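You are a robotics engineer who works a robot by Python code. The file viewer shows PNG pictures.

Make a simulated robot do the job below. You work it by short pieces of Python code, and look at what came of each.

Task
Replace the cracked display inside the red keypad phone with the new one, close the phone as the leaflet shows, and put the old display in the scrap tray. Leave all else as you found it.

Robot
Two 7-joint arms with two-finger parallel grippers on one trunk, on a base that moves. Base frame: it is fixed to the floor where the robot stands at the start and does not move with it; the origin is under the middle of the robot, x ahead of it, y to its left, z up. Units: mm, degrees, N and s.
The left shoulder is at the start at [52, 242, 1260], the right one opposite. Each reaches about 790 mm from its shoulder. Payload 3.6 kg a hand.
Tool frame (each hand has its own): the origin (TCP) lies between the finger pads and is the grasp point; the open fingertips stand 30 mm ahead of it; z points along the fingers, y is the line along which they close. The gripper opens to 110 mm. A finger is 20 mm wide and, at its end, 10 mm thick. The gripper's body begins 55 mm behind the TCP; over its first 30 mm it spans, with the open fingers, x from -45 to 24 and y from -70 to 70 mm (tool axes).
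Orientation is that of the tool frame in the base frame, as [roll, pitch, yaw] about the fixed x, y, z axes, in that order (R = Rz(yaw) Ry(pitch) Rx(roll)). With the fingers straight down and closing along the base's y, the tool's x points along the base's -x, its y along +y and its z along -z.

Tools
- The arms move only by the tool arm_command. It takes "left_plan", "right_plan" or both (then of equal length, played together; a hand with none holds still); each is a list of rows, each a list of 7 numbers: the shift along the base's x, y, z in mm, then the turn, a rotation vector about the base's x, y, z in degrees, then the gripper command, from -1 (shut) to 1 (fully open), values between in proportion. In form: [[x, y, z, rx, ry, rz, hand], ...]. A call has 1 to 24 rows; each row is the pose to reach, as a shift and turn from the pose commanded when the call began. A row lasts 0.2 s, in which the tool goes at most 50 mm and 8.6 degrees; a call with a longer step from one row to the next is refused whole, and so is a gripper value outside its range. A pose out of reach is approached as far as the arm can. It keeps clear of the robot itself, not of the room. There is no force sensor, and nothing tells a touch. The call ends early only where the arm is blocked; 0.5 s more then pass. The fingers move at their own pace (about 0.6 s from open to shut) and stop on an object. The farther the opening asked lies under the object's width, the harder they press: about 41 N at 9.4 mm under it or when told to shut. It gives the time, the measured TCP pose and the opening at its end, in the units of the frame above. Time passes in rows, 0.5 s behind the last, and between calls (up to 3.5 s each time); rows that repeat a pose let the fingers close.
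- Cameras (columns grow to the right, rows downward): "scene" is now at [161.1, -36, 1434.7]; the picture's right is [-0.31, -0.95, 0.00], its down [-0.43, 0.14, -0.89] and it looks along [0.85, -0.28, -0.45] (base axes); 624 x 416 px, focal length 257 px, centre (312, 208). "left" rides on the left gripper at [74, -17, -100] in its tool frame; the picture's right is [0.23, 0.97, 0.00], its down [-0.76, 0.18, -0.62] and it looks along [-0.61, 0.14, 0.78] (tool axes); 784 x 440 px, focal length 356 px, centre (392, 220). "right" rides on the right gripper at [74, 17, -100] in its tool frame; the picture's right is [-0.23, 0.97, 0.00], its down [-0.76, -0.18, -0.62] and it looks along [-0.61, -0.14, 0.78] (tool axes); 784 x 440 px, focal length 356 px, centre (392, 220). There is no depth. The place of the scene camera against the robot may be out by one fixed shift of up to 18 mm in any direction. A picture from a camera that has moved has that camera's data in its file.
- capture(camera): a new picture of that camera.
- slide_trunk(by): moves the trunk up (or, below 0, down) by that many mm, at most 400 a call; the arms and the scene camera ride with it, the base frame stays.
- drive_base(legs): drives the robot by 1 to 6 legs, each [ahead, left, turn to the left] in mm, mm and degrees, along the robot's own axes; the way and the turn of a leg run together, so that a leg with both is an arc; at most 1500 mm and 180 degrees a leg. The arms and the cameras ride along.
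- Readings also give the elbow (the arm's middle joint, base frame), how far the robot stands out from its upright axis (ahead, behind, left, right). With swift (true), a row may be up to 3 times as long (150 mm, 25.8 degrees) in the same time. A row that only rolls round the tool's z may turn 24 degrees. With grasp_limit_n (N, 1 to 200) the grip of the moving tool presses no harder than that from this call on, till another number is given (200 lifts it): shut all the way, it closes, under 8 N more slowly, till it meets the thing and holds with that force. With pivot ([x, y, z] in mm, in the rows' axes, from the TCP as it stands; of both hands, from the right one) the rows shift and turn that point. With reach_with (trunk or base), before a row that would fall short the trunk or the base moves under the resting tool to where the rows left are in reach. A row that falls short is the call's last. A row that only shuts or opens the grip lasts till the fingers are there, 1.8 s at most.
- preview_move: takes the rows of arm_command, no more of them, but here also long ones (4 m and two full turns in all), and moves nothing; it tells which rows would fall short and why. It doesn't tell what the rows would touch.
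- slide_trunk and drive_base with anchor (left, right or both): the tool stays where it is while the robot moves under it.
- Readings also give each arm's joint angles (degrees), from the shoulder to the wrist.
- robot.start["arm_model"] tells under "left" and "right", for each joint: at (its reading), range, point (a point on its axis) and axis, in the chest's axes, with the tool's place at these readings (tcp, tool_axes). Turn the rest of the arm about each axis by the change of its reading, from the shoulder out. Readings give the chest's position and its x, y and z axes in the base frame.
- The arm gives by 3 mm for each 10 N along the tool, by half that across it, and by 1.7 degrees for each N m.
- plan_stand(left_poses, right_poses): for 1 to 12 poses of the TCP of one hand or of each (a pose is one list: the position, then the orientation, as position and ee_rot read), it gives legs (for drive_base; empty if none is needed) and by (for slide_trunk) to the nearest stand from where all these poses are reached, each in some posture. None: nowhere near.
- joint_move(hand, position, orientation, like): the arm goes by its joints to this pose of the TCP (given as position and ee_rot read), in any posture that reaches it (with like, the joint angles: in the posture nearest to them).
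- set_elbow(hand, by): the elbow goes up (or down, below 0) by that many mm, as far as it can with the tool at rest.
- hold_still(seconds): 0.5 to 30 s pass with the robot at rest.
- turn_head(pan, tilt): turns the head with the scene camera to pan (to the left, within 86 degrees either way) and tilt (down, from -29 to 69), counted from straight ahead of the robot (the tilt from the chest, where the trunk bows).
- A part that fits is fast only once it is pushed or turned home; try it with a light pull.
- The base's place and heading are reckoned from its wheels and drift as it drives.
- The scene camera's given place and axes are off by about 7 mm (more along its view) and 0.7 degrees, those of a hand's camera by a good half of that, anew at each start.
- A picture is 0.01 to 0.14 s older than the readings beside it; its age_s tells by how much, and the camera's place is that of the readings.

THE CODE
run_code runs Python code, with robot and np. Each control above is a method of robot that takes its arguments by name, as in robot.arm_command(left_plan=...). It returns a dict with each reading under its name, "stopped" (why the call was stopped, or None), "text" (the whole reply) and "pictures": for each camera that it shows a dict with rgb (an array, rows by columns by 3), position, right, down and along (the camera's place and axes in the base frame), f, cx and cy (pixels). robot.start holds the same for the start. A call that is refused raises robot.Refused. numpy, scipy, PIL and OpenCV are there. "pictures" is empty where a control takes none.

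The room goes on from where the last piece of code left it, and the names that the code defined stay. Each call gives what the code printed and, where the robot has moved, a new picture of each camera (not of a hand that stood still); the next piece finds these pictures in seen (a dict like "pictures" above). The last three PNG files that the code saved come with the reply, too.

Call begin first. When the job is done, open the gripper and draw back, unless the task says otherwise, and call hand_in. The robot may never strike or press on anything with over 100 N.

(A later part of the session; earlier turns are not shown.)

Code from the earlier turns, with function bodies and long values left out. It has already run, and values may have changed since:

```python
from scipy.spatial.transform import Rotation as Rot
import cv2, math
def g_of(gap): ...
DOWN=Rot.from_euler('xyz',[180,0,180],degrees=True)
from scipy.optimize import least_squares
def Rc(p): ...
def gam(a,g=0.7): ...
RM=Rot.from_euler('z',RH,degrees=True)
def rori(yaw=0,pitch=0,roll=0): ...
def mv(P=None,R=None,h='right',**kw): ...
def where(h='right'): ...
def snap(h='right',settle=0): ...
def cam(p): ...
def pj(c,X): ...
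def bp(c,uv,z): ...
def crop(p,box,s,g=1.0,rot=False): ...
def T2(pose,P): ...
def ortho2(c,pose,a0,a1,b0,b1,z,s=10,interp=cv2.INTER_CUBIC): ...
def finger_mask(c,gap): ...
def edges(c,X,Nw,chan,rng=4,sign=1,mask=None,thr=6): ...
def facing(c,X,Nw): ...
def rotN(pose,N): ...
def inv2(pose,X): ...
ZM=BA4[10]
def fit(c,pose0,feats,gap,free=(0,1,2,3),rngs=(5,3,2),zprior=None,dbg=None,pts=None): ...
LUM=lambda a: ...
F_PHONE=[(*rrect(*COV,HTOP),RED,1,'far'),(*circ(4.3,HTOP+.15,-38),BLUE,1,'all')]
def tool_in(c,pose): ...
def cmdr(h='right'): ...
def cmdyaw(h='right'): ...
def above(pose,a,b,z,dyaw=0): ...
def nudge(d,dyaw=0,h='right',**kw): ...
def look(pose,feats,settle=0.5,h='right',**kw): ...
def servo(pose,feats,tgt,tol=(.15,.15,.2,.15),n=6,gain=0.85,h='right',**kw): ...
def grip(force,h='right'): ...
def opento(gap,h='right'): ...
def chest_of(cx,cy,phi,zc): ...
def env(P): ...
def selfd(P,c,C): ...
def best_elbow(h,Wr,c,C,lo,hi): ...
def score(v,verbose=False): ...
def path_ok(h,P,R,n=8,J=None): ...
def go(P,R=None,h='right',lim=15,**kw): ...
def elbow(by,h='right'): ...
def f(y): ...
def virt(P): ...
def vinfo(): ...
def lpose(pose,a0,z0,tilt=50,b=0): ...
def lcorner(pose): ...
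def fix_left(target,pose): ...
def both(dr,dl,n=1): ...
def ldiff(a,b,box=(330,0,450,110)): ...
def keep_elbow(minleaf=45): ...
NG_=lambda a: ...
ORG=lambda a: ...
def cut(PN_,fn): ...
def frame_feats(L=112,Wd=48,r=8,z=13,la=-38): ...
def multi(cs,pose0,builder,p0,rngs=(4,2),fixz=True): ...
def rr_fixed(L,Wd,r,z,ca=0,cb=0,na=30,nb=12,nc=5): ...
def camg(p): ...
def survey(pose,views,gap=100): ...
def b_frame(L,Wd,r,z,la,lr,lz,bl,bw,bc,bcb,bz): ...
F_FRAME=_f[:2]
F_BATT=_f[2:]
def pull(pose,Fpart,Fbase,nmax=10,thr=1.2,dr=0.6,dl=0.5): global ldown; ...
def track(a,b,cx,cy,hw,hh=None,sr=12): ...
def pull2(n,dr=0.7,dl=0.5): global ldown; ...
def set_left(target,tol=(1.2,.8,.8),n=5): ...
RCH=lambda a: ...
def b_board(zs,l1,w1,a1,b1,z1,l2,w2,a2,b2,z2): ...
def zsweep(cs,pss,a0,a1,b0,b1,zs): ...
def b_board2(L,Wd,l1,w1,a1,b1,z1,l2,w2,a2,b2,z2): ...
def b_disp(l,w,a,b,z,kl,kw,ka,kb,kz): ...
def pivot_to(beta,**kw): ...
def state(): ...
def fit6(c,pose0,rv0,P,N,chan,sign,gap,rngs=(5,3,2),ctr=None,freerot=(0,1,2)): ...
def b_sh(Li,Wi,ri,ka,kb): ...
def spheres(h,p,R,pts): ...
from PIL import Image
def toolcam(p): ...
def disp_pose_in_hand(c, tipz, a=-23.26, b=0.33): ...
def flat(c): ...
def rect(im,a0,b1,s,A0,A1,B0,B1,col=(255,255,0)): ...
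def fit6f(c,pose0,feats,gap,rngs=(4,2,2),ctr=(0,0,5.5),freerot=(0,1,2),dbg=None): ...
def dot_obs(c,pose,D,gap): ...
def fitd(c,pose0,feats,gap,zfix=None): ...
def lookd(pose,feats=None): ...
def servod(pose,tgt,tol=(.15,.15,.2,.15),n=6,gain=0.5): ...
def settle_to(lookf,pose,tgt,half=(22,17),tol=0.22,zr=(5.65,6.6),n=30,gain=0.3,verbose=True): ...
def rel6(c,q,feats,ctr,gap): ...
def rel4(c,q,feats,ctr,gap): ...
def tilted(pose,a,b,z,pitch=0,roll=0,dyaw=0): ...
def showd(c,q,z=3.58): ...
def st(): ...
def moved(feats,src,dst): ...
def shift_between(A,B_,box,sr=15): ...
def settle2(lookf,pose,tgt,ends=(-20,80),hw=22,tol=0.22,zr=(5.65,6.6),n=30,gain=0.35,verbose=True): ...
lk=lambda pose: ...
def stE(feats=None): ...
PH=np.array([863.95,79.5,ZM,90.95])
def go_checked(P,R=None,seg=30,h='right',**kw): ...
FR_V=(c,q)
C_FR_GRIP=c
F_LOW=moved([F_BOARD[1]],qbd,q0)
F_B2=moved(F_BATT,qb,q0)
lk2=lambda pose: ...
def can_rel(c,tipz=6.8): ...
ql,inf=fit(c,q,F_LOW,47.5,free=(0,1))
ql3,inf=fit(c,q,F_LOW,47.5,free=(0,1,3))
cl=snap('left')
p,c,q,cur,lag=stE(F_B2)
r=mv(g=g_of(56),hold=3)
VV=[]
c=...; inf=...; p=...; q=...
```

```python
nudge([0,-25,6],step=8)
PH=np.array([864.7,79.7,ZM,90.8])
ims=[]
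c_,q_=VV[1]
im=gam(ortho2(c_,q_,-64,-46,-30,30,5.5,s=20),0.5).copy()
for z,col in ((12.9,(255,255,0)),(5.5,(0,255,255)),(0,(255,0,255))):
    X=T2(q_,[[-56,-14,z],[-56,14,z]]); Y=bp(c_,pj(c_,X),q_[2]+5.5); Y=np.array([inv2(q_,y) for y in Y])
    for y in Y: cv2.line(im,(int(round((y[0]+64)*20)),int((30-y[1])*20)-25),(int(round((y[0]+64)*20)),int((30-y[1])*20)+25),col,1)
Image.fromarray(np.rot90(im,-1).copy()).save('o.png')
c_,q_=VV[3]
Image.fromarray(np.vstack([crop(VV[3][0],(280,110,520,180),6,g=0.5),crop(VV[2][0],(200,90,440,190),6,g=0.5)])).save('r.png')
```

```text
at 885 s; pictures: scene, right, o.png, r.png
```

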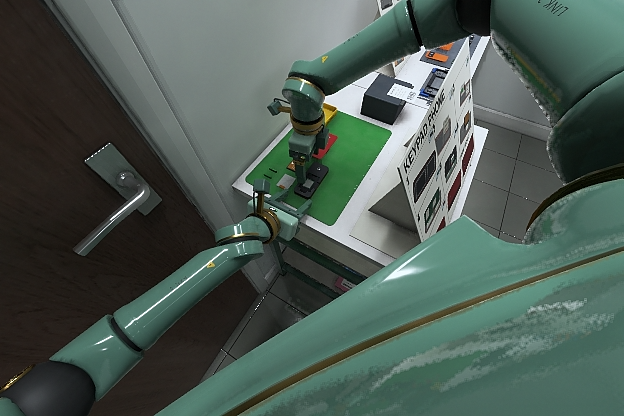

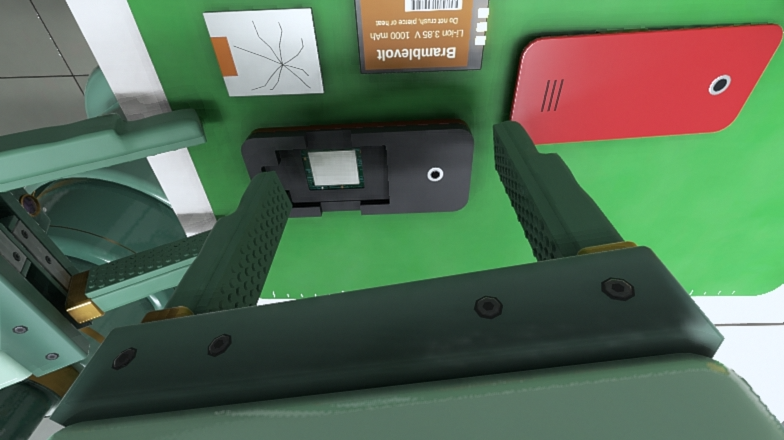

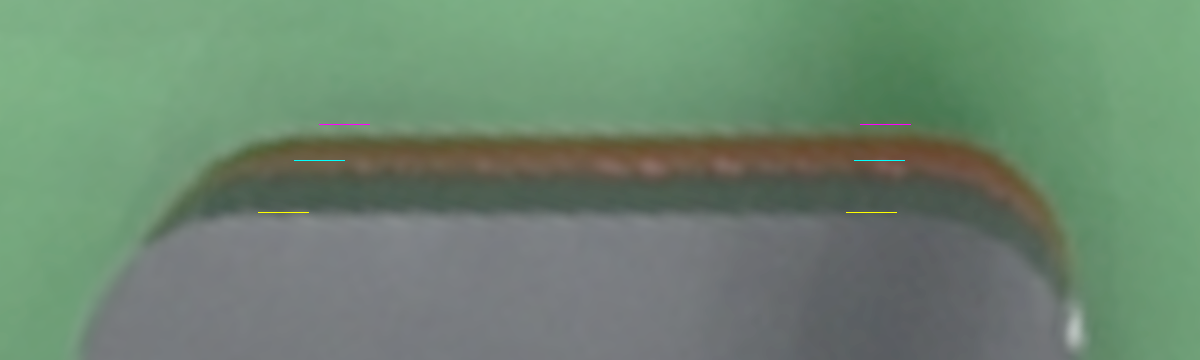

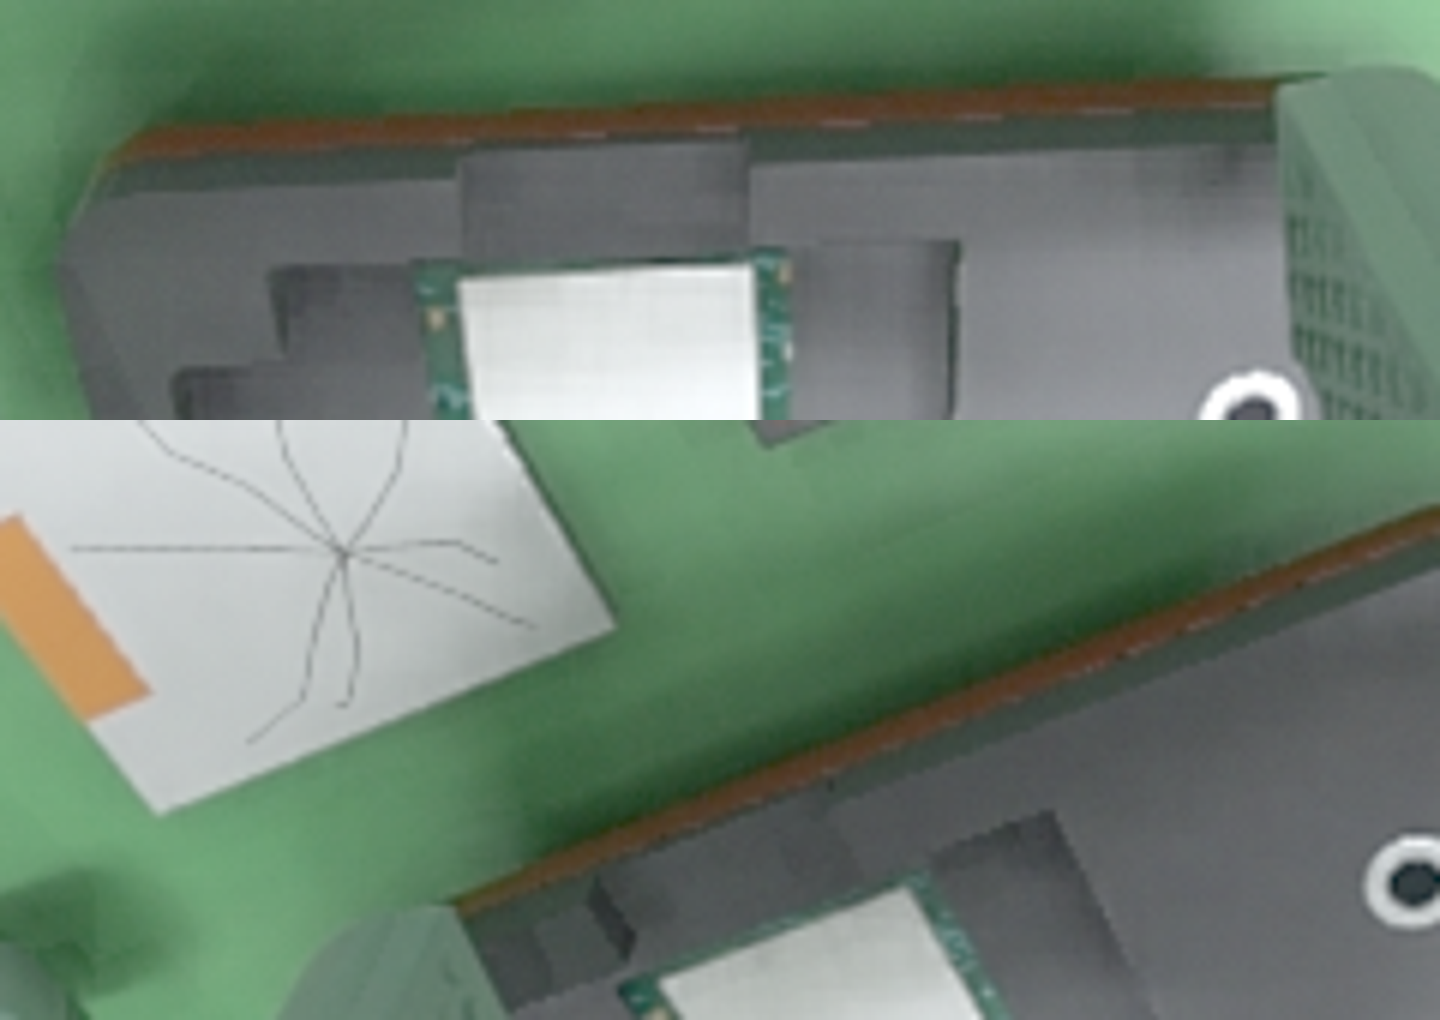

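```python
BT=np.array([929.3,36.6,795.9,90.0])
mv(g=g_of(42),hold=3)
go(cmdr('right')+[10,-10,0],rori(135),astep=6)
keep_elbow()
go(cmdr('right')+[10,-5,0],rori(90),astep=6)
keep_elbow()
go_checked(*above(BT,13,0,32),step=8)
p,c,q,inf=look(BT,F_BATT); cur=tool_in(c,q); print(q,inf,cur)
BT=np.array(q)
nudge(rotN(q,np.array([13,0,16])-cur[:3]),-cur[3],step=5)
p,c,q,cur=servo(BT,F_BATT,[13,0,14,0],n=2,gain=0.7,tol=(.5,.5,1,.3))
where('right')
print([(len(f[0]),f[0].min(0).round(2),f[0].max(0).round(2),f[3],f[4]) for f in F_BATT])
```

```text
right [892.6  56.7 867.3] rpy [ -0.3  -0.3 135. ] gap 42.3 J [106.4, 28.7, -143.0, 84.0, -83.9, 51.6, 45.6] {'leaf': 100, 'wall': 84, 'handle': 244, 'table': 116, 'box': 186}
elbow [ 685.7   30.1 1258.7]
[930.3   36.06 796.18  89.98] {'n': 52, 'rms': 0.01, 'sd': array([0.07, 0.15, 0.3 , 0.17])} [13.44  1.72 31.46  0.11  0.17  0.05]
  at [14.26 -0.21 16.68  0.12  0.16  0.06] 52 0.0
  at [13.01 -0.02 14.61  0.08  0.16  0.07] 52 0.01
right [929.6  49.9 839.7] rpy [ 0.2  0.1 90. ] gap 42.3 J [90.7, 28.4, -122.8, 68.4, -98.4, 65.0, 82.6] {'leaf': 53, 'wall': 59, 'handle': 252, 'table': 88, 'box': 156}
[(52, array([ -7.61, -15.  ,  12.72]), array([36.58, 15.19, 12.72]), 1, 'all')]
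at 897 s; pictures: scene, right
```

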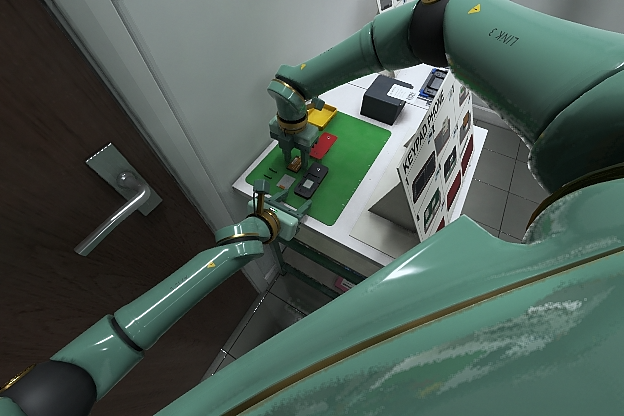

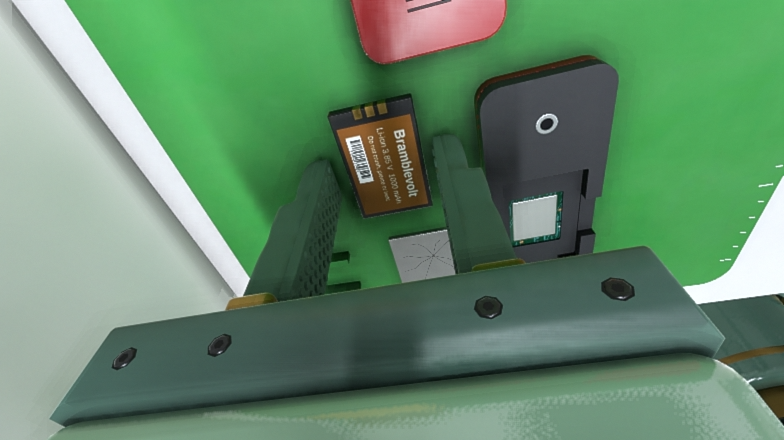

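```python
im1=gam(ortho2(c,q,-22,48,-26,26,12.72,s=14),0.5).copy(); rect(im1,-22,26,14,-13.5,39.5,-17,17)
ims=[im1]
for v in (VV[0],VV[3],FR_V):
    im=gam(ortho2(*v,-22,48,-26,26,12.9,s=14),0.45).copy(); rect(im,-22,26,14,-13.5,39.5,-17,17); 
    for a_ in (3,23): cv2.line(im,((a_+22)*14,0),((a_+22)*14,100),(0,255,255),1); cv2.line(im,((a_+22)*14,628),((a_+22)*14,728),(0,255,255),1)
    ims.append(im)
Image.fromarray(np.vstack([np.hstack(ims[:2]),np.hstack(ims[2:])])).save('o.png')
```

```text
at 897 s; pictures: o.png
```

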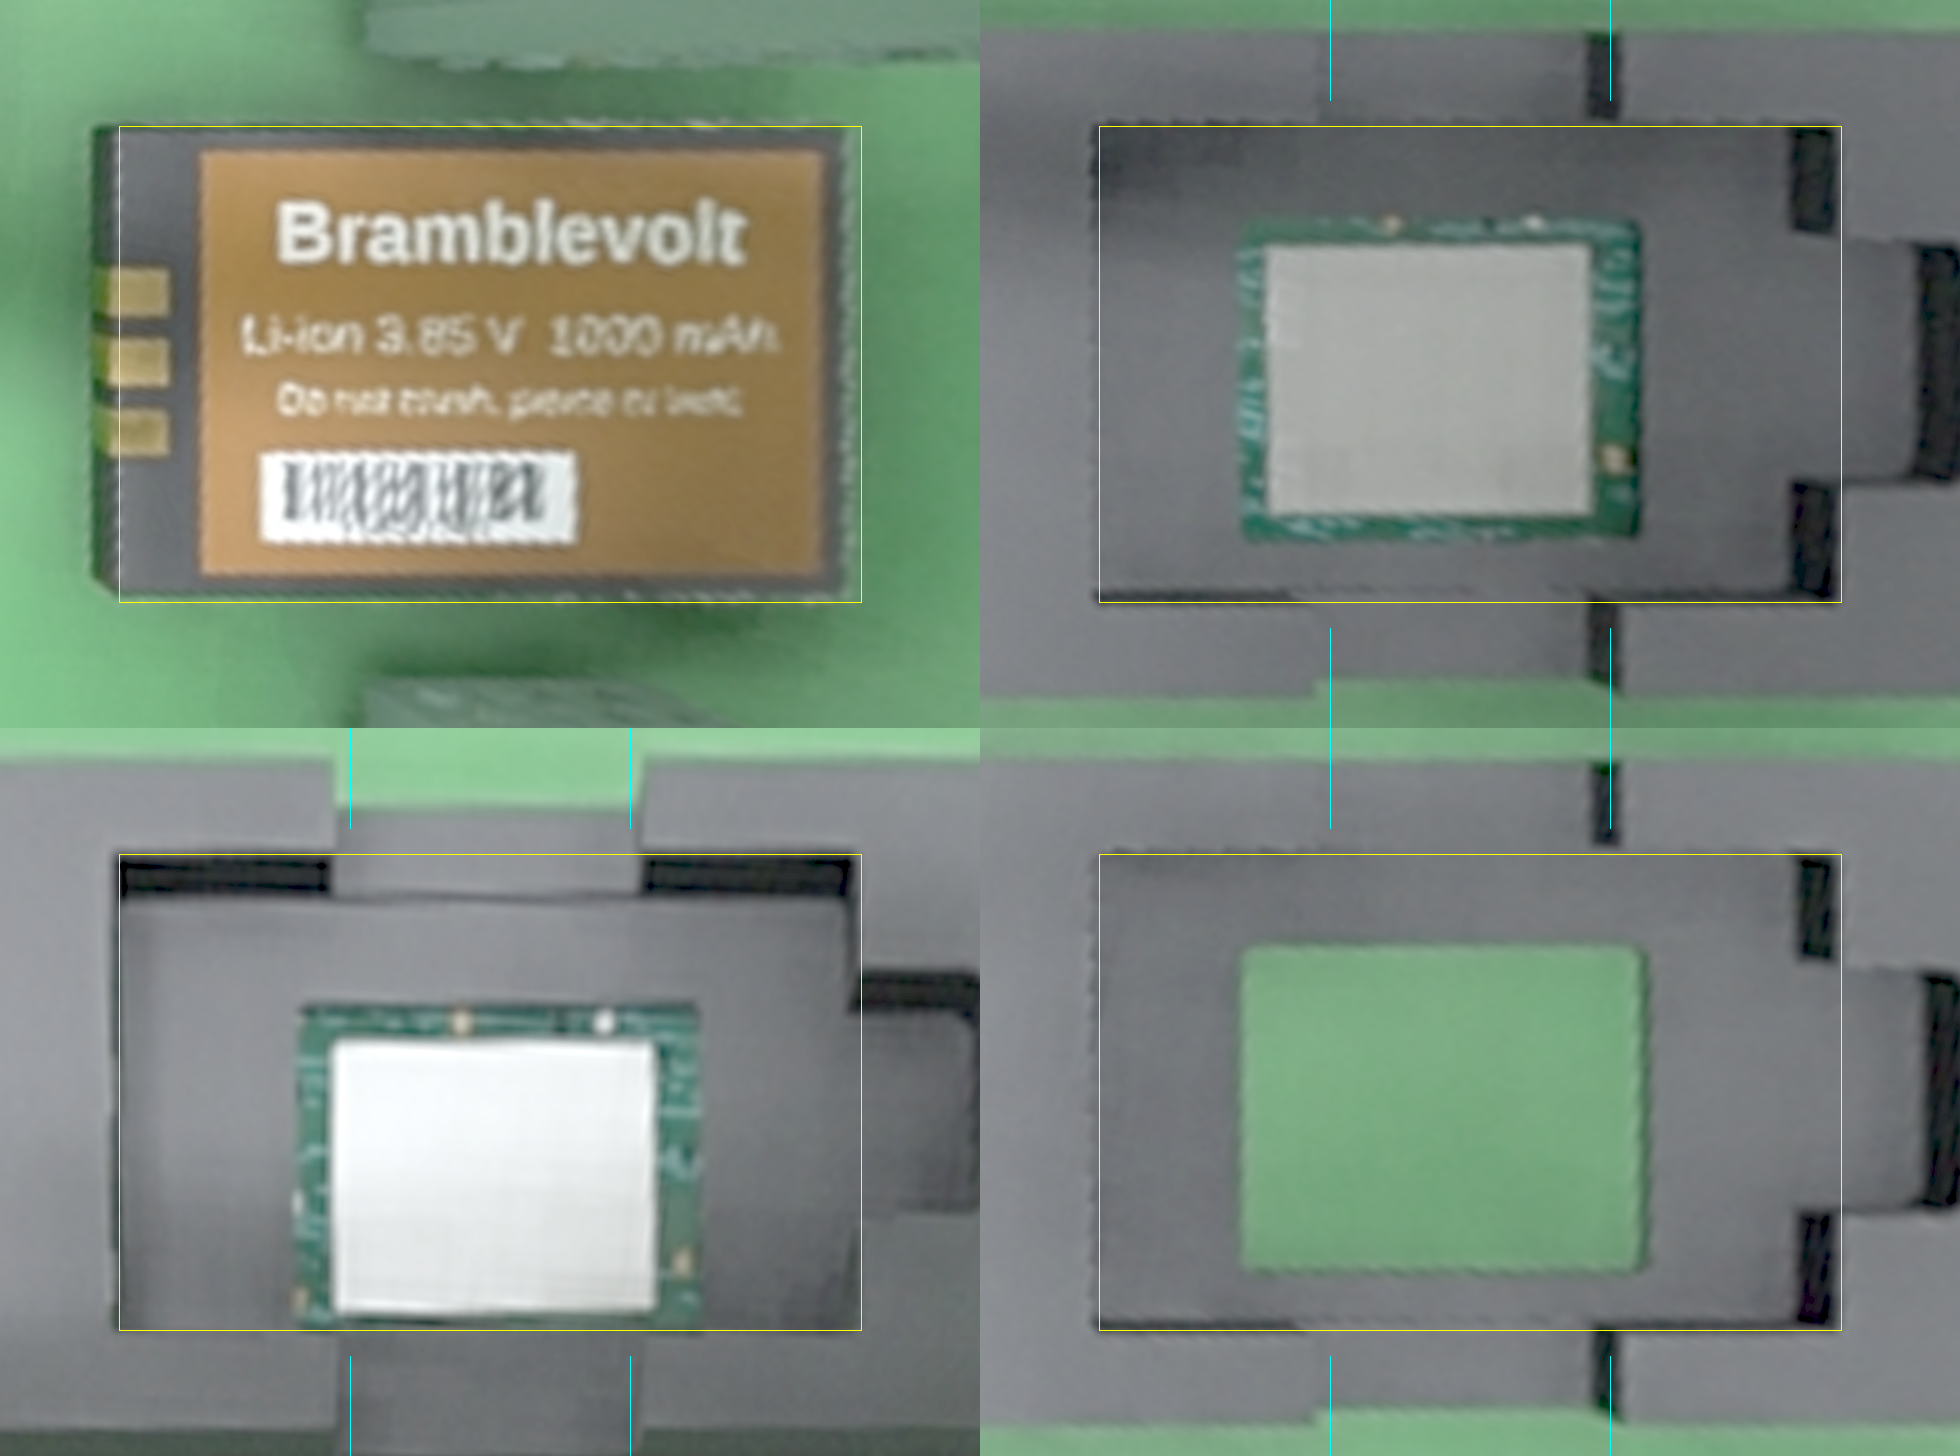

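```python
BT=np.array(q)
p,c,q,cur=servo(BT,F_BATT,[12.9,0.1,10.0,0],n=8,gain=0.6,tol=(.35,.35,.35,.3))
C_BT_OPEN=c; Q_BT_OPEN=q
grip(15)
p,c,q,inf=look(BT,F_BATT); print(q,inf,tool_in(c,q)); C_BT_GRIP=c
nudge([0,0,4],step=2)
c1=snap('right',0.5); print(track(C_BT_GRIP,c1,380,165,22,30))
nudge([0,0,20],step=7)
p,c,q,inf=look(np.r_[q[:2],q[2]+24,q[3]],F_BATT); print(q,inf,tool_in(c,q)); print(track(C_BT_GRIP,p,380,165,22,30))
```

```text
at [12.99 -0.02 14.59  0.07  0.16  0.07] 52 0.0
  at [13.6   0.1  12.06  0.08  0.11  0.12] 52 0.02
  at [13.24  0.86 10.88 -0.46  0.13  0.12] 52 0.01
  at [12.52 -0.34 10.73  0.   -0.11 -0.21] 52 0.01
  at [12.59  0.74 10.08 -0.02 -0.12 -0.22] 52 0.0
  at [12.63  0.69 10.11 -0.02 -0.12 -0.22] 52 0.02
  at [12.96 -0.58 10.56  0.04 -0.09 -0.21] 52 0.02
  at [12.93  0.58  9.99  0.   -0.13 -0.19] 52 0.0
gap 33.2
[930.22  37.44 795.22  90.15] {'n': 30, 'rms': 0.02, 'sd': array([0.09, 0.17, 0.31, 0.21])} [12.57  0.07 10.09 -0.04 -0.09 -0.15]
[-0.  0.]
[929.18  38.65 819.5   90.  ] {'n': 30, 'rms': 0.02, 'sd': array([0.09, 0.17, 0.31, 0.2 ])} [12.55  0.09 10.13  0.04 -0.09 -0.18]
[-0.  0.]
at 910 s; pictures: scene, right
```

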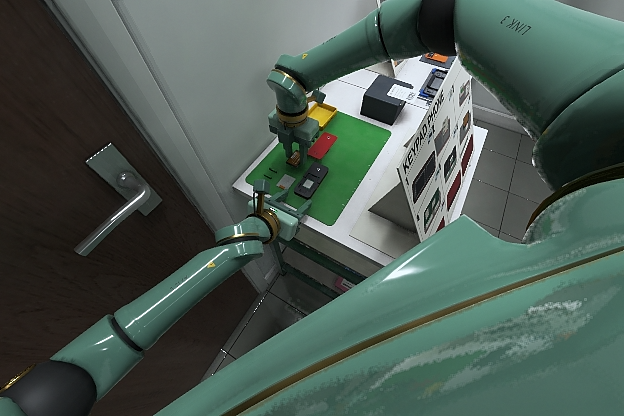

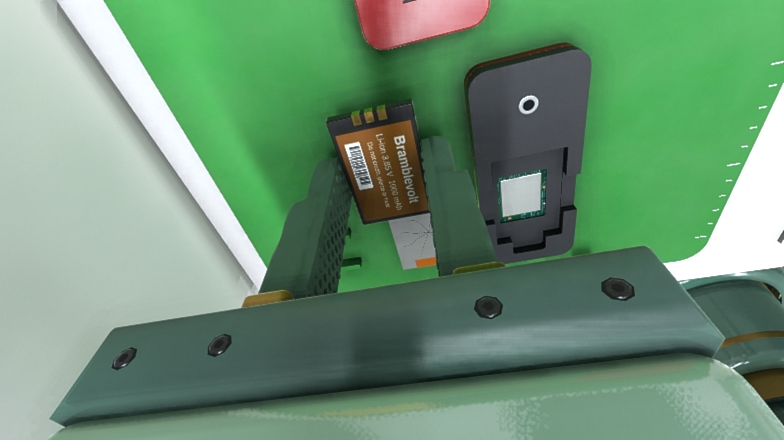

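```python
keep_elbow()
go_checked(*above(PH,12.5,0,27),step=8,seg=35)
p,c,q,inf=look(PH,F_FRAME); cur=tool_in(c,q); print(q,inf,cur)
PH=np.array([q[0],q[1],ZM,q[3]])
nudge(rotN(q,np.array([12.56,0.08,19])-cur[:3]),-cur[3],step=3)
lk3=lambda pose: look(pose,F_FRAME)
p,c,q,cur=settle2(lk3,PH,[12.6,0.08,16.0,0.0],ends=(-26,26),tol=0.25,zr=(15.2,16.8),n=24)
cl=snap('left')
Image.fromarray(crop(cl,(290,0,490,180),5,g=0.7)).save('l.png')
Image.fromarray(crop(c,(240,0,500,300),4,g=0.7)).save('r.png')
```

```text
[864.23  79.98 802.86  90.9 ] {'n': 69, 'rms': 0.01, 'sd': array([0.08, 0.06, 0.14, 0.14])} [13.53  0.97 27.53 -0.31 -0.09 -0.11]
   [13.39  0.72 18.13  0.19 -0.12 -0.05] 0.82 [864.24  80.14  90.77]
   [13.07  0.39 16.57  0.19 -0.08 -0.09] 0.51 [863.86  79.85  90.8 ]
   [12.52 -0.17 16.38  0.19 -0.1  -0.08] 0.33 [864.52  80.26  90.81]
   [12.55 -0.15 16.33  0.19 -0.1  -0.08] 0.31 [864.54  80.23  90.82]
   [12.52 -0.08 16.35  0.21 -0.09 -0.08] 0.26 [864.54  80.25  90.79]
   [12.51  1.01 16.77  0.22 -0.17 -0.13] 1.04 [865.29  80.06  90.79]
   [12.25  0.64 16.18 -0.33 -0.11 -0.07] 0.71 [864.23  79.68  90.89]
   [12.5  -0.58 15.62 -0.32 -0.08 -0.05] 0.81 [865.04  79.28  90.84]
   [12.99 -0.36 16.04  0.18 -0.03 -0.13] 0.52 [864.75  79.01  90.86]
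   [13.04 -0.34 16.03  0.19 -0.03 -0.14] 0.51 [864.75  79.01  90.86]
   [12.22  0.28 15.43  0.16 -0.03 -0.09] 0.41 [864.36  79.05  90.85]
   [12.36  0.11 15.97 -0.28 -0.08 -0.27] 0.29 [864.18  79.26  90.8 ]
   [12.37  0.07 15.97 -0.28 -0.08 -0.27] 0.28 [864.14  79.25  90.81]
   [12.96  0.22 16.5   0.19  0.02 -0.16] 0.4 [863.66  79.21  90.84]
   [12.7  -0.1  15.87  0.2   0.01 -0.2 ] 0.27 [864.41  79.07  90.84]
   [12.67 -0.08 15.9   0.2   0.01 -0.2 ] 0.25 [864.39  79.05  90.83]
   [13.2   0.08 16.35 -0.32 -0.06 -0.18] 0.66 [865.13  80.03  90.82]
   [13.23  0.12 16.28 -0.3  -0.06 -0.18] 0.68 [865.16  80.01  90.79]
   [12.99 -0.19 15.68  0.2  -0.   -0.24] 0.43 [864.86  80.44  90.87]
   [12.92 -0.17 15.73  0.21 -0.   -0.24] 0.35 [864.89  80.51  90.86]
   [12.06  0.43 16.13  0.19  0.01 -0.25] 0.57 [864.84  79.98  90.86]
   [12.17  0.35 16.12  0.17  0.01 -0.25] 0.46 [864.84  79.99  90.89]
   [12.91  0.54 16.78 -0.18 -0.08  0.1 ] 0.54 [864.18  80.1   90.9 ]
   [12.64  0.26 16.19 -0.15 -0.07  0.1 ] 0.25 [864.21  80.04  90.87]
OK after 23
at 936 s; pictures: scene, right, l.png, r.png
```

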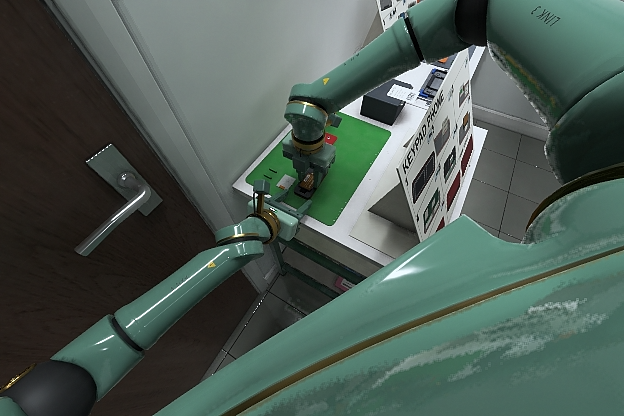

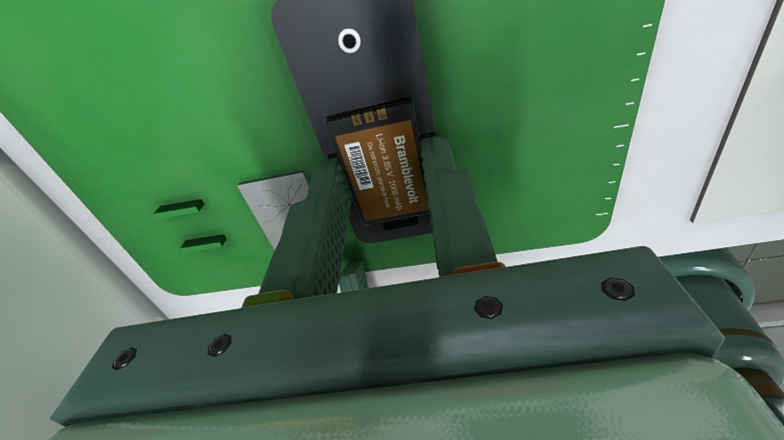

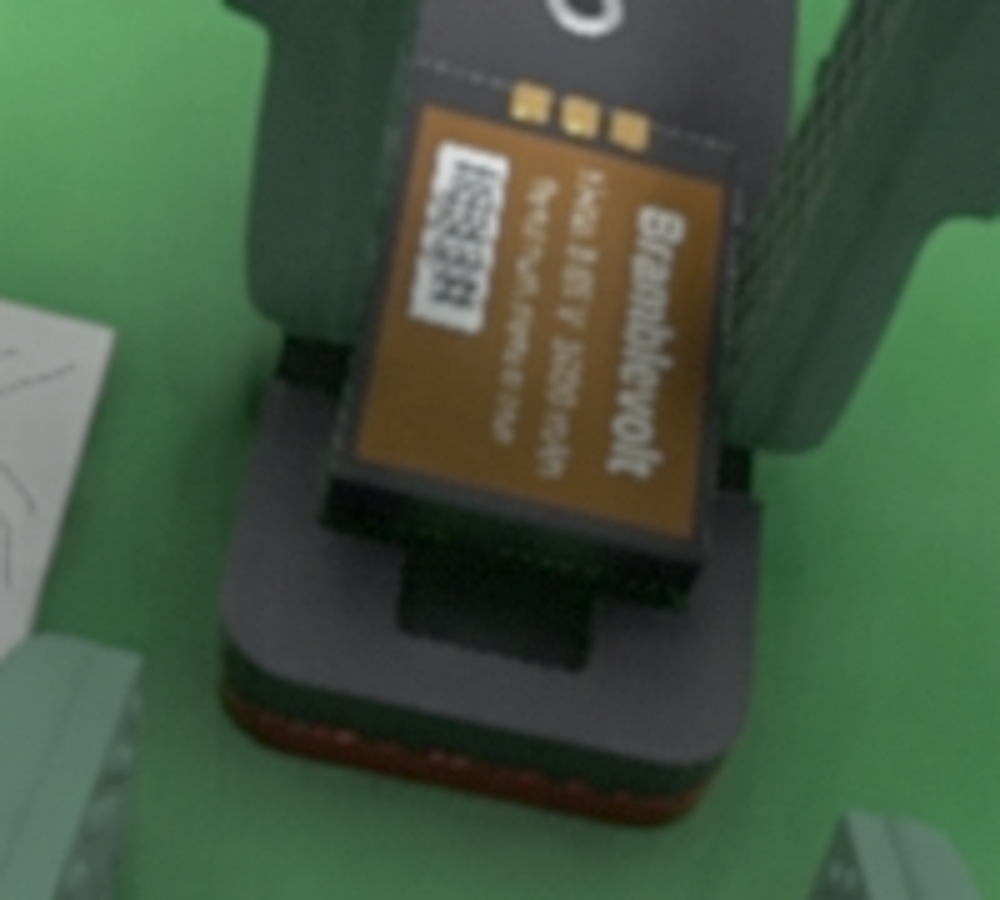

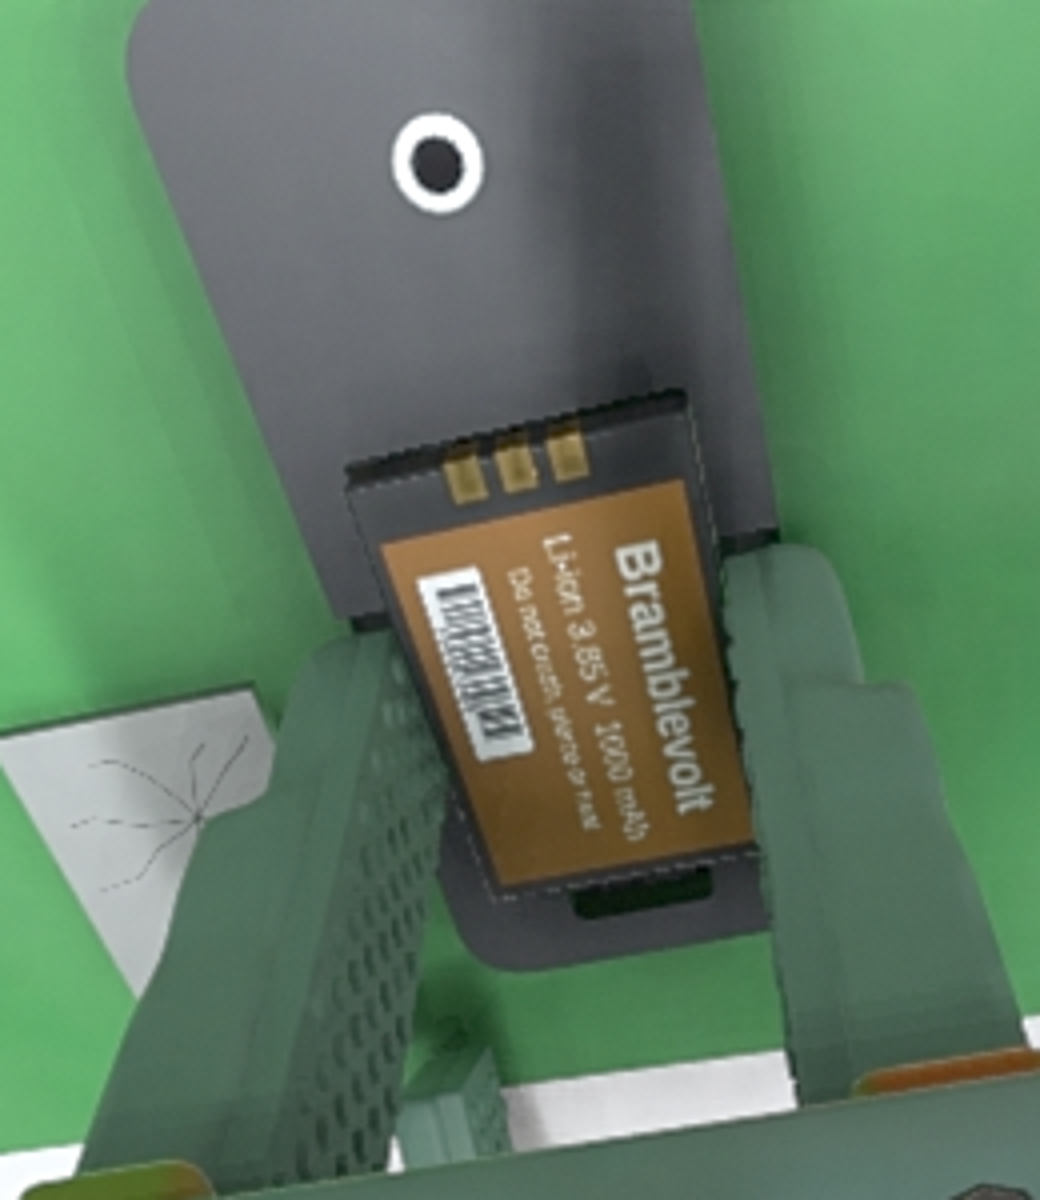

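```python
zc=cur[2]
def lower_in(feats,tgt,zc,zend,ref,trk,stepz=0.7,maxlag=1.0,gain=0.3):
    p,c,q,cur,lag=stE(feats)
    while zc>zend:
        e=np.array(tgt)-cur[:2]; dz=min(stepz,zc-zend+1e-3)
        nudge(rotN(PH,np.r_[e*gain,-dz])); zc-=dz
        p,c,q,cur,lag=stE(feats); print(cur,round(zc,2),lag,q[[0,1,3]],track(ref,p,*trk))
        if cur[2]-zc>maxlag: print('held up'); break
    return p,c,q,cur,zc
p,c,q,cur,zc=lower_in(F_FRAME,[12.6,0.08],zc,9.8,C_BT_GRIP,(380,165,22,30))
cl=snap('left')
Image.fromarray(crop(cl,(290,0,490,180),5,g=0.7)).save('l.png')
Image.fromarray(crop(c,(240,0,500,300),4,g=0.7)).save('r.png')
```

```text
[12.6   0.25 16.24 -0.16 -0.08  0.1 ] 15.49 [ 2.21 -1.57 -0.91] [864.21  80.08  90.88] [-0.01  0.  ]
[12.11 -0.15 15.46 -0.15 -0.02  0.08] 14.79 [ 2.26 -0.66  0.09] [864.15  79.28  90.85] [-0.01  0.  ]
[12.99 -0.09 14.11 -0.11 -0.01  0.09] 14.09 [ 1.39 -1.12  1.29] [864.73  79.52  90.83] [-0.01  0.  ]
[12.69  0.34 13.55  0.07 -0.07  0.01] 13.39 [ 1.34 -0.84 -0.01] [864.4   78.98  90.69] [-0.01  0.  ]
[12.69  0.32 13.52  0.06 -0.07  0.01] 12.69 [ 1.52 -0.66 -0.71] [864.35  78.91  90.69] [-0.01  0.  ]
[13.3   0.21 12.23  0.04 -0.02  0.06] 11.99 [ 2.29 -2.39 -0.91] [864.66  78.99  90.66] [-0.01  0.  ]
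[13.02 -0.09 11.61  0.05 -0.05  0.02] 11.29 [ 1.93 -2.3  -1.01] [863.87  79.73  90.72] [-0.01  0.  ]
[13.38 -0.06 10.64  0.05 -0.08  0.06] 10.59 [ 2.68 -2.33  0.19] [864.01  78.91  90.67] [-0.01  0.  ]
[12.7   0.33 10.06  0.07 -0.05  0.04] 9.89 [ 2.05 -1.66  0.59] [864.28  79.16  90.67] [-0.01  0.01]
[12.7   0.3  10.03  0.05 -0.05  0.05] 9.8 [ 2.22 -1.69  0.49] [864.2   79.14  90.69] [-0.01  0.  ]
at 946 s; pictures: scene, right, l.png, r.png
```

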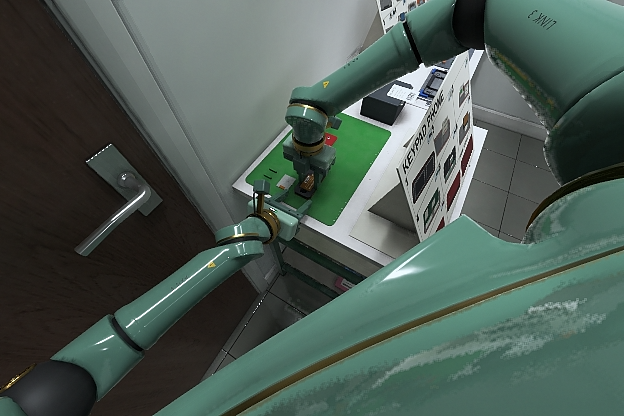

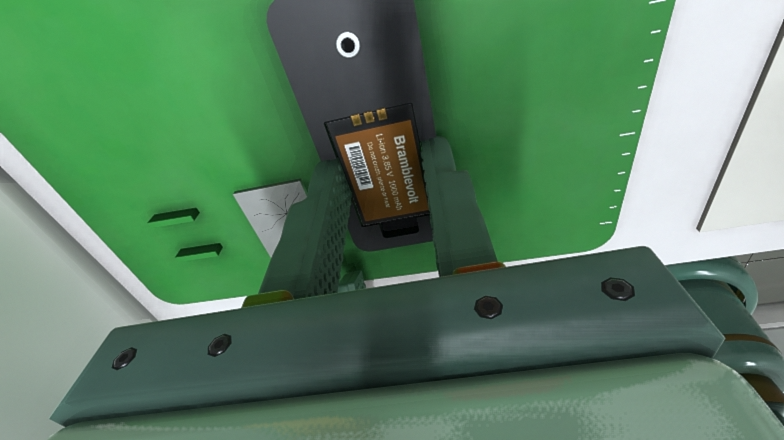

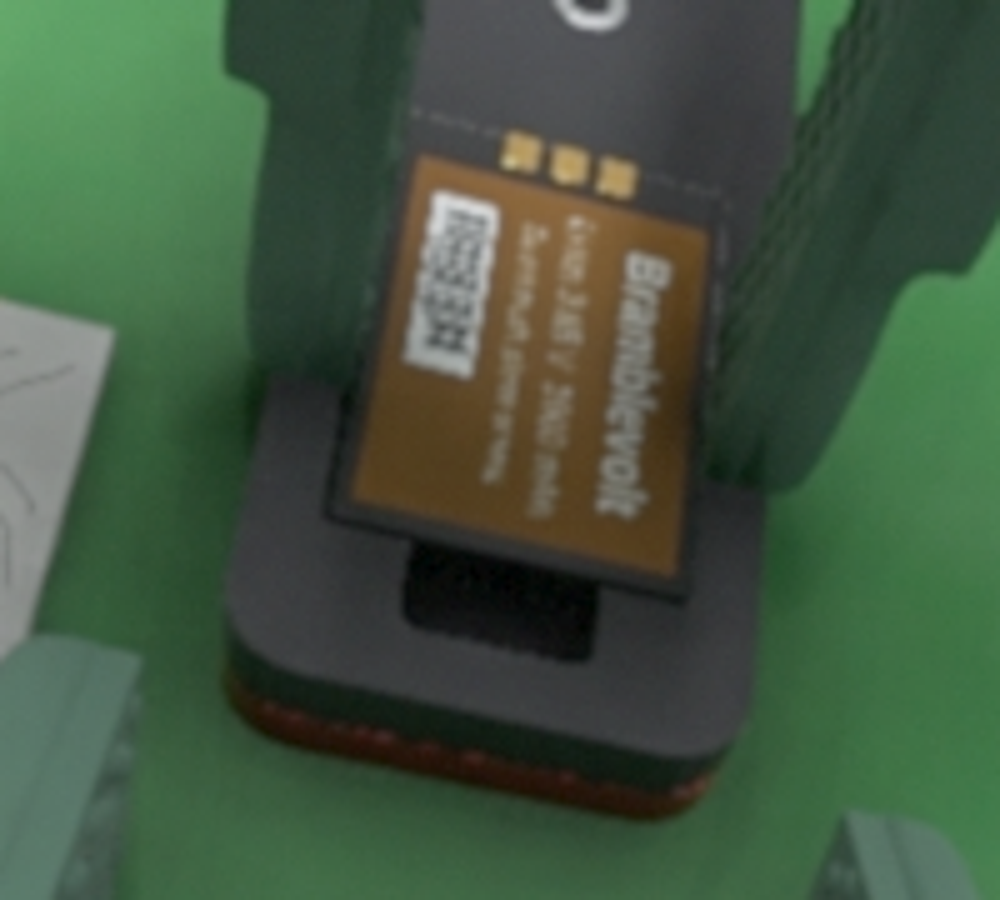

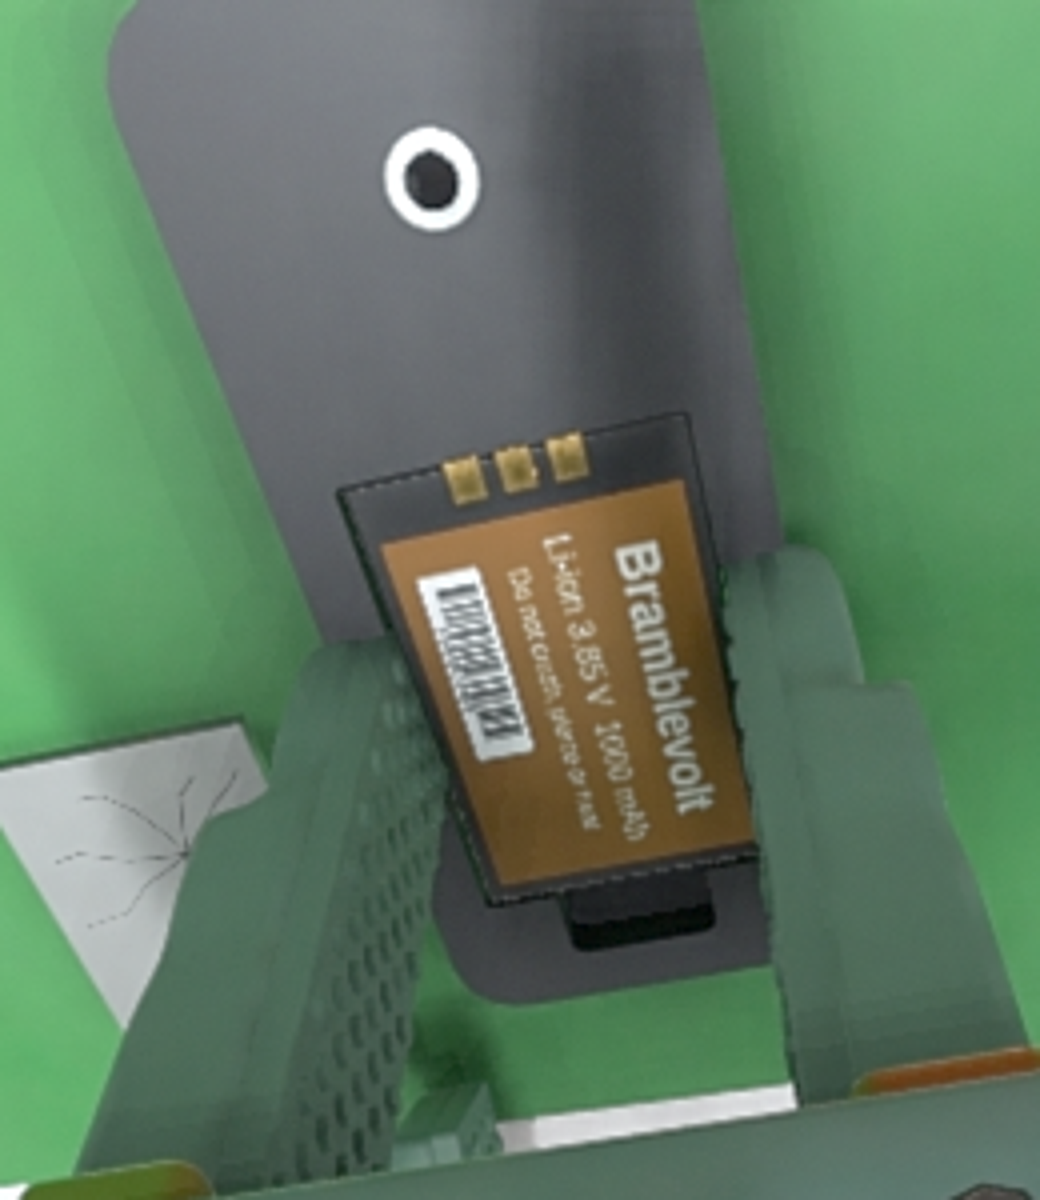

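```python
nudge([0,0,-1.8],step=0.9)
p,c,q,cur,lag=stE(F_FRAME); print(cur,lag)
nudge([0,0,2.1],step=1)
r=mv(g=g_of(38),hold=4); print(r['right_finger_gap'])
nudge([0,0,5],step=1.5)
p,c,q,cur,lag=stE(F_FRAME); print(cur,lag,q)
nudge([0,0,14],step=6)
mv(g=g_of(70),hold=3,grasp_limit_n=30)
keep_elbow()
go(*above(PH,0,0,28),step=8)
p,c,q,inf=look(PH,F_FRAME); print(q,inf)
print('batt',rel6(c,q,F_BATT,(12.6,0.08,12.72),p['gap']),rel4(c,q,F_BATT,(12.6,.08,12.72),p['gap']))
PH=np.array([q[0],q[1],ZM,q[3]]); BATT_BACK=(c,q)
```

```text
[12.77 -0.51  9.65  0.01  0.01 -0.07] [ 1.92 -1.29 -1.41]
38.2
[13.59 -0.74 15.29  0.03 -0.06  0.02] [ 1.82 -2.39 -0.31] [864.22  78.78 802.91  90.68]
[863.47  78.34 803.29  90.69] {'n': 95, 'rms': 0.12, 'sd': array([0.04, 0.07, 0.12, 0.06])}
batt (array([13.05, -0.43, 12.45, -0.05, -0.07, -0.01]), 52, 0.01, array([0.04, 0.16, 0.29, 0.43, 0.24, 0.11])) (array([13.02, -0.42, 12.51, -0.  ]), 52, 0.0)
at 955 s; pictures: scene, right
```

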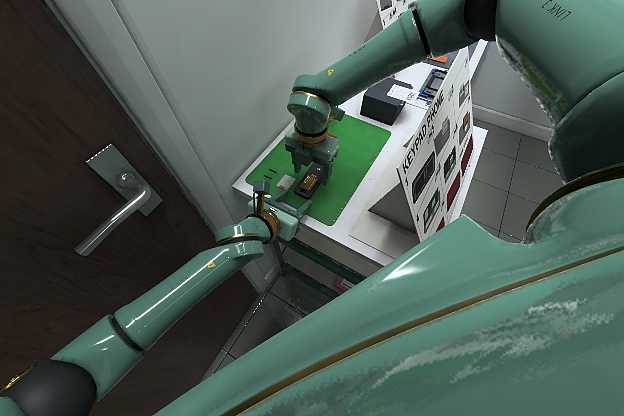

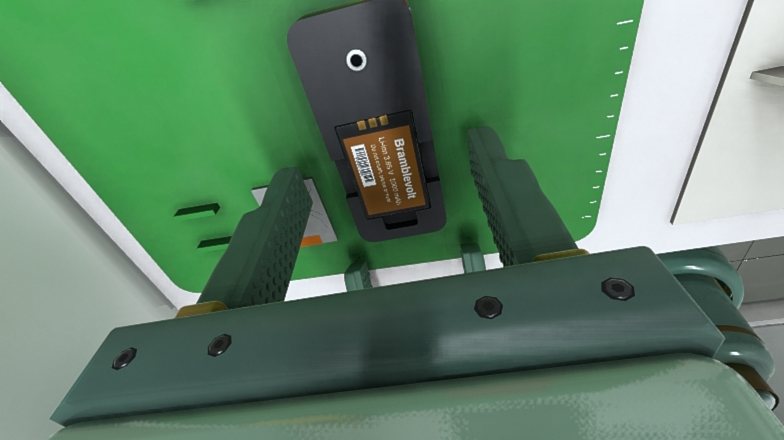

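```python
print([(len(f[0]),f[0].min(0).round(2),f[0].max(0).round(2),f[3],f[4]) for f in F_PHONE])
CV=np.array([903,-47,ZM-8,87.6])
nudge([0,0,10],step=6)
go_checked(*above(CV,0,0,46),step=8,seg=35)
keep_elbow()
where('right')
p,c,q,inf=look(CV,F_PHONE,rngs=(10,6,3,2)); print(q,inf)
r6=fit6f(c,q,F_PHONE,p['gap'],rngs=(8,5,3,2,2),ctr=(0,0,14.69)); print(r6)
```

```text
[(194, array([-55.82, -23.87,  14.69]), array([55.82, 23.87, 14.69]), 1, 'far'), (24, array([-42.3 ,  -4.3 ,  14.84]), array([-33.7 ,   4.3 ,  14.84]), 1, 'all')]
right [901.8 -44.  872. ] rpy [-0.1  0.  87.7] gap 70.3 J [100.9, 30.6, -141.9, 62.0, -72.9, 58.9, 65.7] {'leaf': 89, 'wall': 86, 'handle': 350, 'table': 120, 'box': 93}
elbow [ 676.4   24.9 1232.6]
right [901.8 -44.  872. ] rpy [-0.1  0.  87.7] gap 70.3 J [100.9, 30.6, -141.9, 62.0, -72.9, 58.9, 65.7] {'leaf': 89, 'wall': 86, 'handle': 350, 'table': 120, 'box': 93}
[902.16 -47.31 793.43  90.13] {'n': 159, 'rms': 0.24, 'sd': array([0.04, 0.09, 0.31, 0.08])}
{'t': array([902.17, -47.12, 809.13]), 'rpy': array([-0.02, -3.87, 90.29]), 'tip': array([ 5.58,  0.27, 47.06]), 'n': 191, 'rms': 0.12, 'sd': array([0.02, 0.04, 0.11, 0.24, 0.1 , 0.03])}
at 962 s; pictures: scene, right
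```

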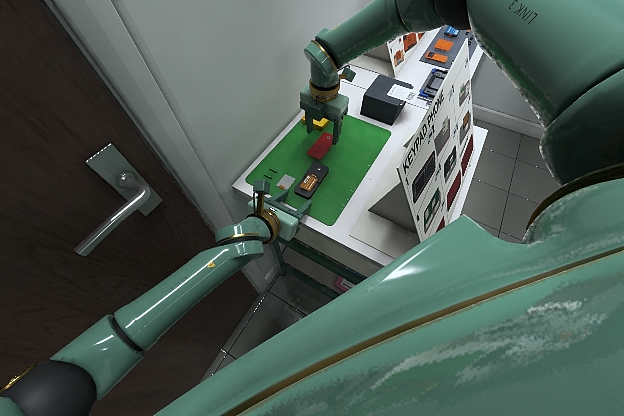

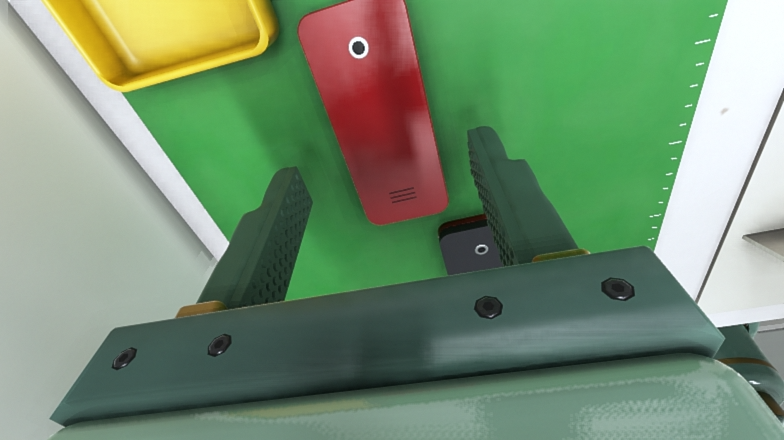

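```python
CV=np.array([902.17,-47.12,809.13-14.69,90.29]); CVR=Rot.from_euler('xyz',[0,-3.87,90.29],degrees=True); CVT=np.array([902.17,-47.12,809.13])
def fit6g(c,R,t,feats,gap,rngs=(4,2,2),ctr=(0,0,14.69),freerot=(0,1,2)):
    ctr=np.array(ctr,float); t=np.array(t,float); m=finger_mask(c,gap); m=np.minimum(m,c.get('mask',m))
    for rg in rngs:
        L=[]
        for P_,N_,chan,sign,mode in feats:
            X=R.apply(P_-ctr)+t; Nw=R.apply(N_); E,n,ok,st_=edges(c,X,Nw,chan,rg,sign,m); fc=facing(c,X,Nw)
            if mode=='far': ok&=fc<0.02
            if mode=='near': ok&=fc>0.05
            L.append((P_[ok],E[ok],n[ok]))
        PP=np.vstack([l[0] for l in L]);E=np.vstack([l[1] for l in L]);n=np.vstack([l[2] for l in L])
        def ap(d):
            w=np.zeros(3); w[list(freerot)]=d[3:]; return R*Rot.from_rotvec(w,degrees=True),t+d[:3]
        def f(d):
            R_,t_=ap(d); return ((pj(c,R_.apply(PP-ctr)+t_)-E)*n).sum(1)
        s=least_squares(f,np.zeros(3+len(freerot)),loss='cauchy',f_scale=.4); R,t=ap(s.x)
    sd=np.sqrt(np.diag(np.linalg.pinv(s.jac.T@s.jac)))*0.3
    tip=c['t']+c['Rt']@[0,0,30]
    rel=(R.inv()*Rot.from_matrix(c['Rt'])*DOWN.inv()).as_euler('xyz',degrees=True)
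    return dict(R=R,t=t,tip=R.inv().apply(tip-t)+ctr,rel=rel,n=len(PP),rms=round(float(np.median(abs(s.fun))),2),sd=sd)
def cvpose(a,b,z):
    Rr=CVR*DOWN; tip=CVT+CVR.apply([a,b,z-14.69]); return tip-Rr.apply([0,0,30]),RM*Rr
P_,R_=cvpose(12.9,0,30); print(P_,(R_*tilted(CV,0,0,0,-3.87)[1].inv()).magnitude())
mv(g=g_of(58),hold=2)
go(P_,R_,step=6)
def lookc(freerot=(0,1,2)):
    p=snap('right',settle=0.5); c=cam(p); c['gap']=p['gap']; return p,c,fit6g(c,CVR,CVT,F_PHONE,p['gap'],rngs=(5,3,2),freerot=freerot)
p,c,r6=lookc(); print(r6['tip'],r6['rel'],r6['n'],r6['R'].as_euler('xyz',degrees=True))
nudge(CVR.apply(np.array([12.9,0,17])-r6['tip']),step=4)
p,c,r6=lookc(); print(r6['tip'],r6['rel'],r6['n'],r6['R'].as_euler('xyz',degrees=True))
where('right')
```

```text
[902.12 -37.31 855.21] 1.0417371955916405e-17
[15.4   0.82 29.58] [-0.06  0.28 -0.08] 181 [-0.04 -4.09 90.33]
[13.22  0.5  17.27] [-0.19  0.33 -0.09] 185 [ 0.06 -4.12 90.34]
right [901.4 -37.5 842.5] rpy [-0.1 -3.7 90.2] gap 58.3 J [90.1, 33.3, -125.3, 56.1, -84.2, 66.0, 59.4] {'leaf': 48, 'wall': 87, 'handle': 353, 'table': 89, 'box': 69}
at 967 s; pictures: scene, right
```

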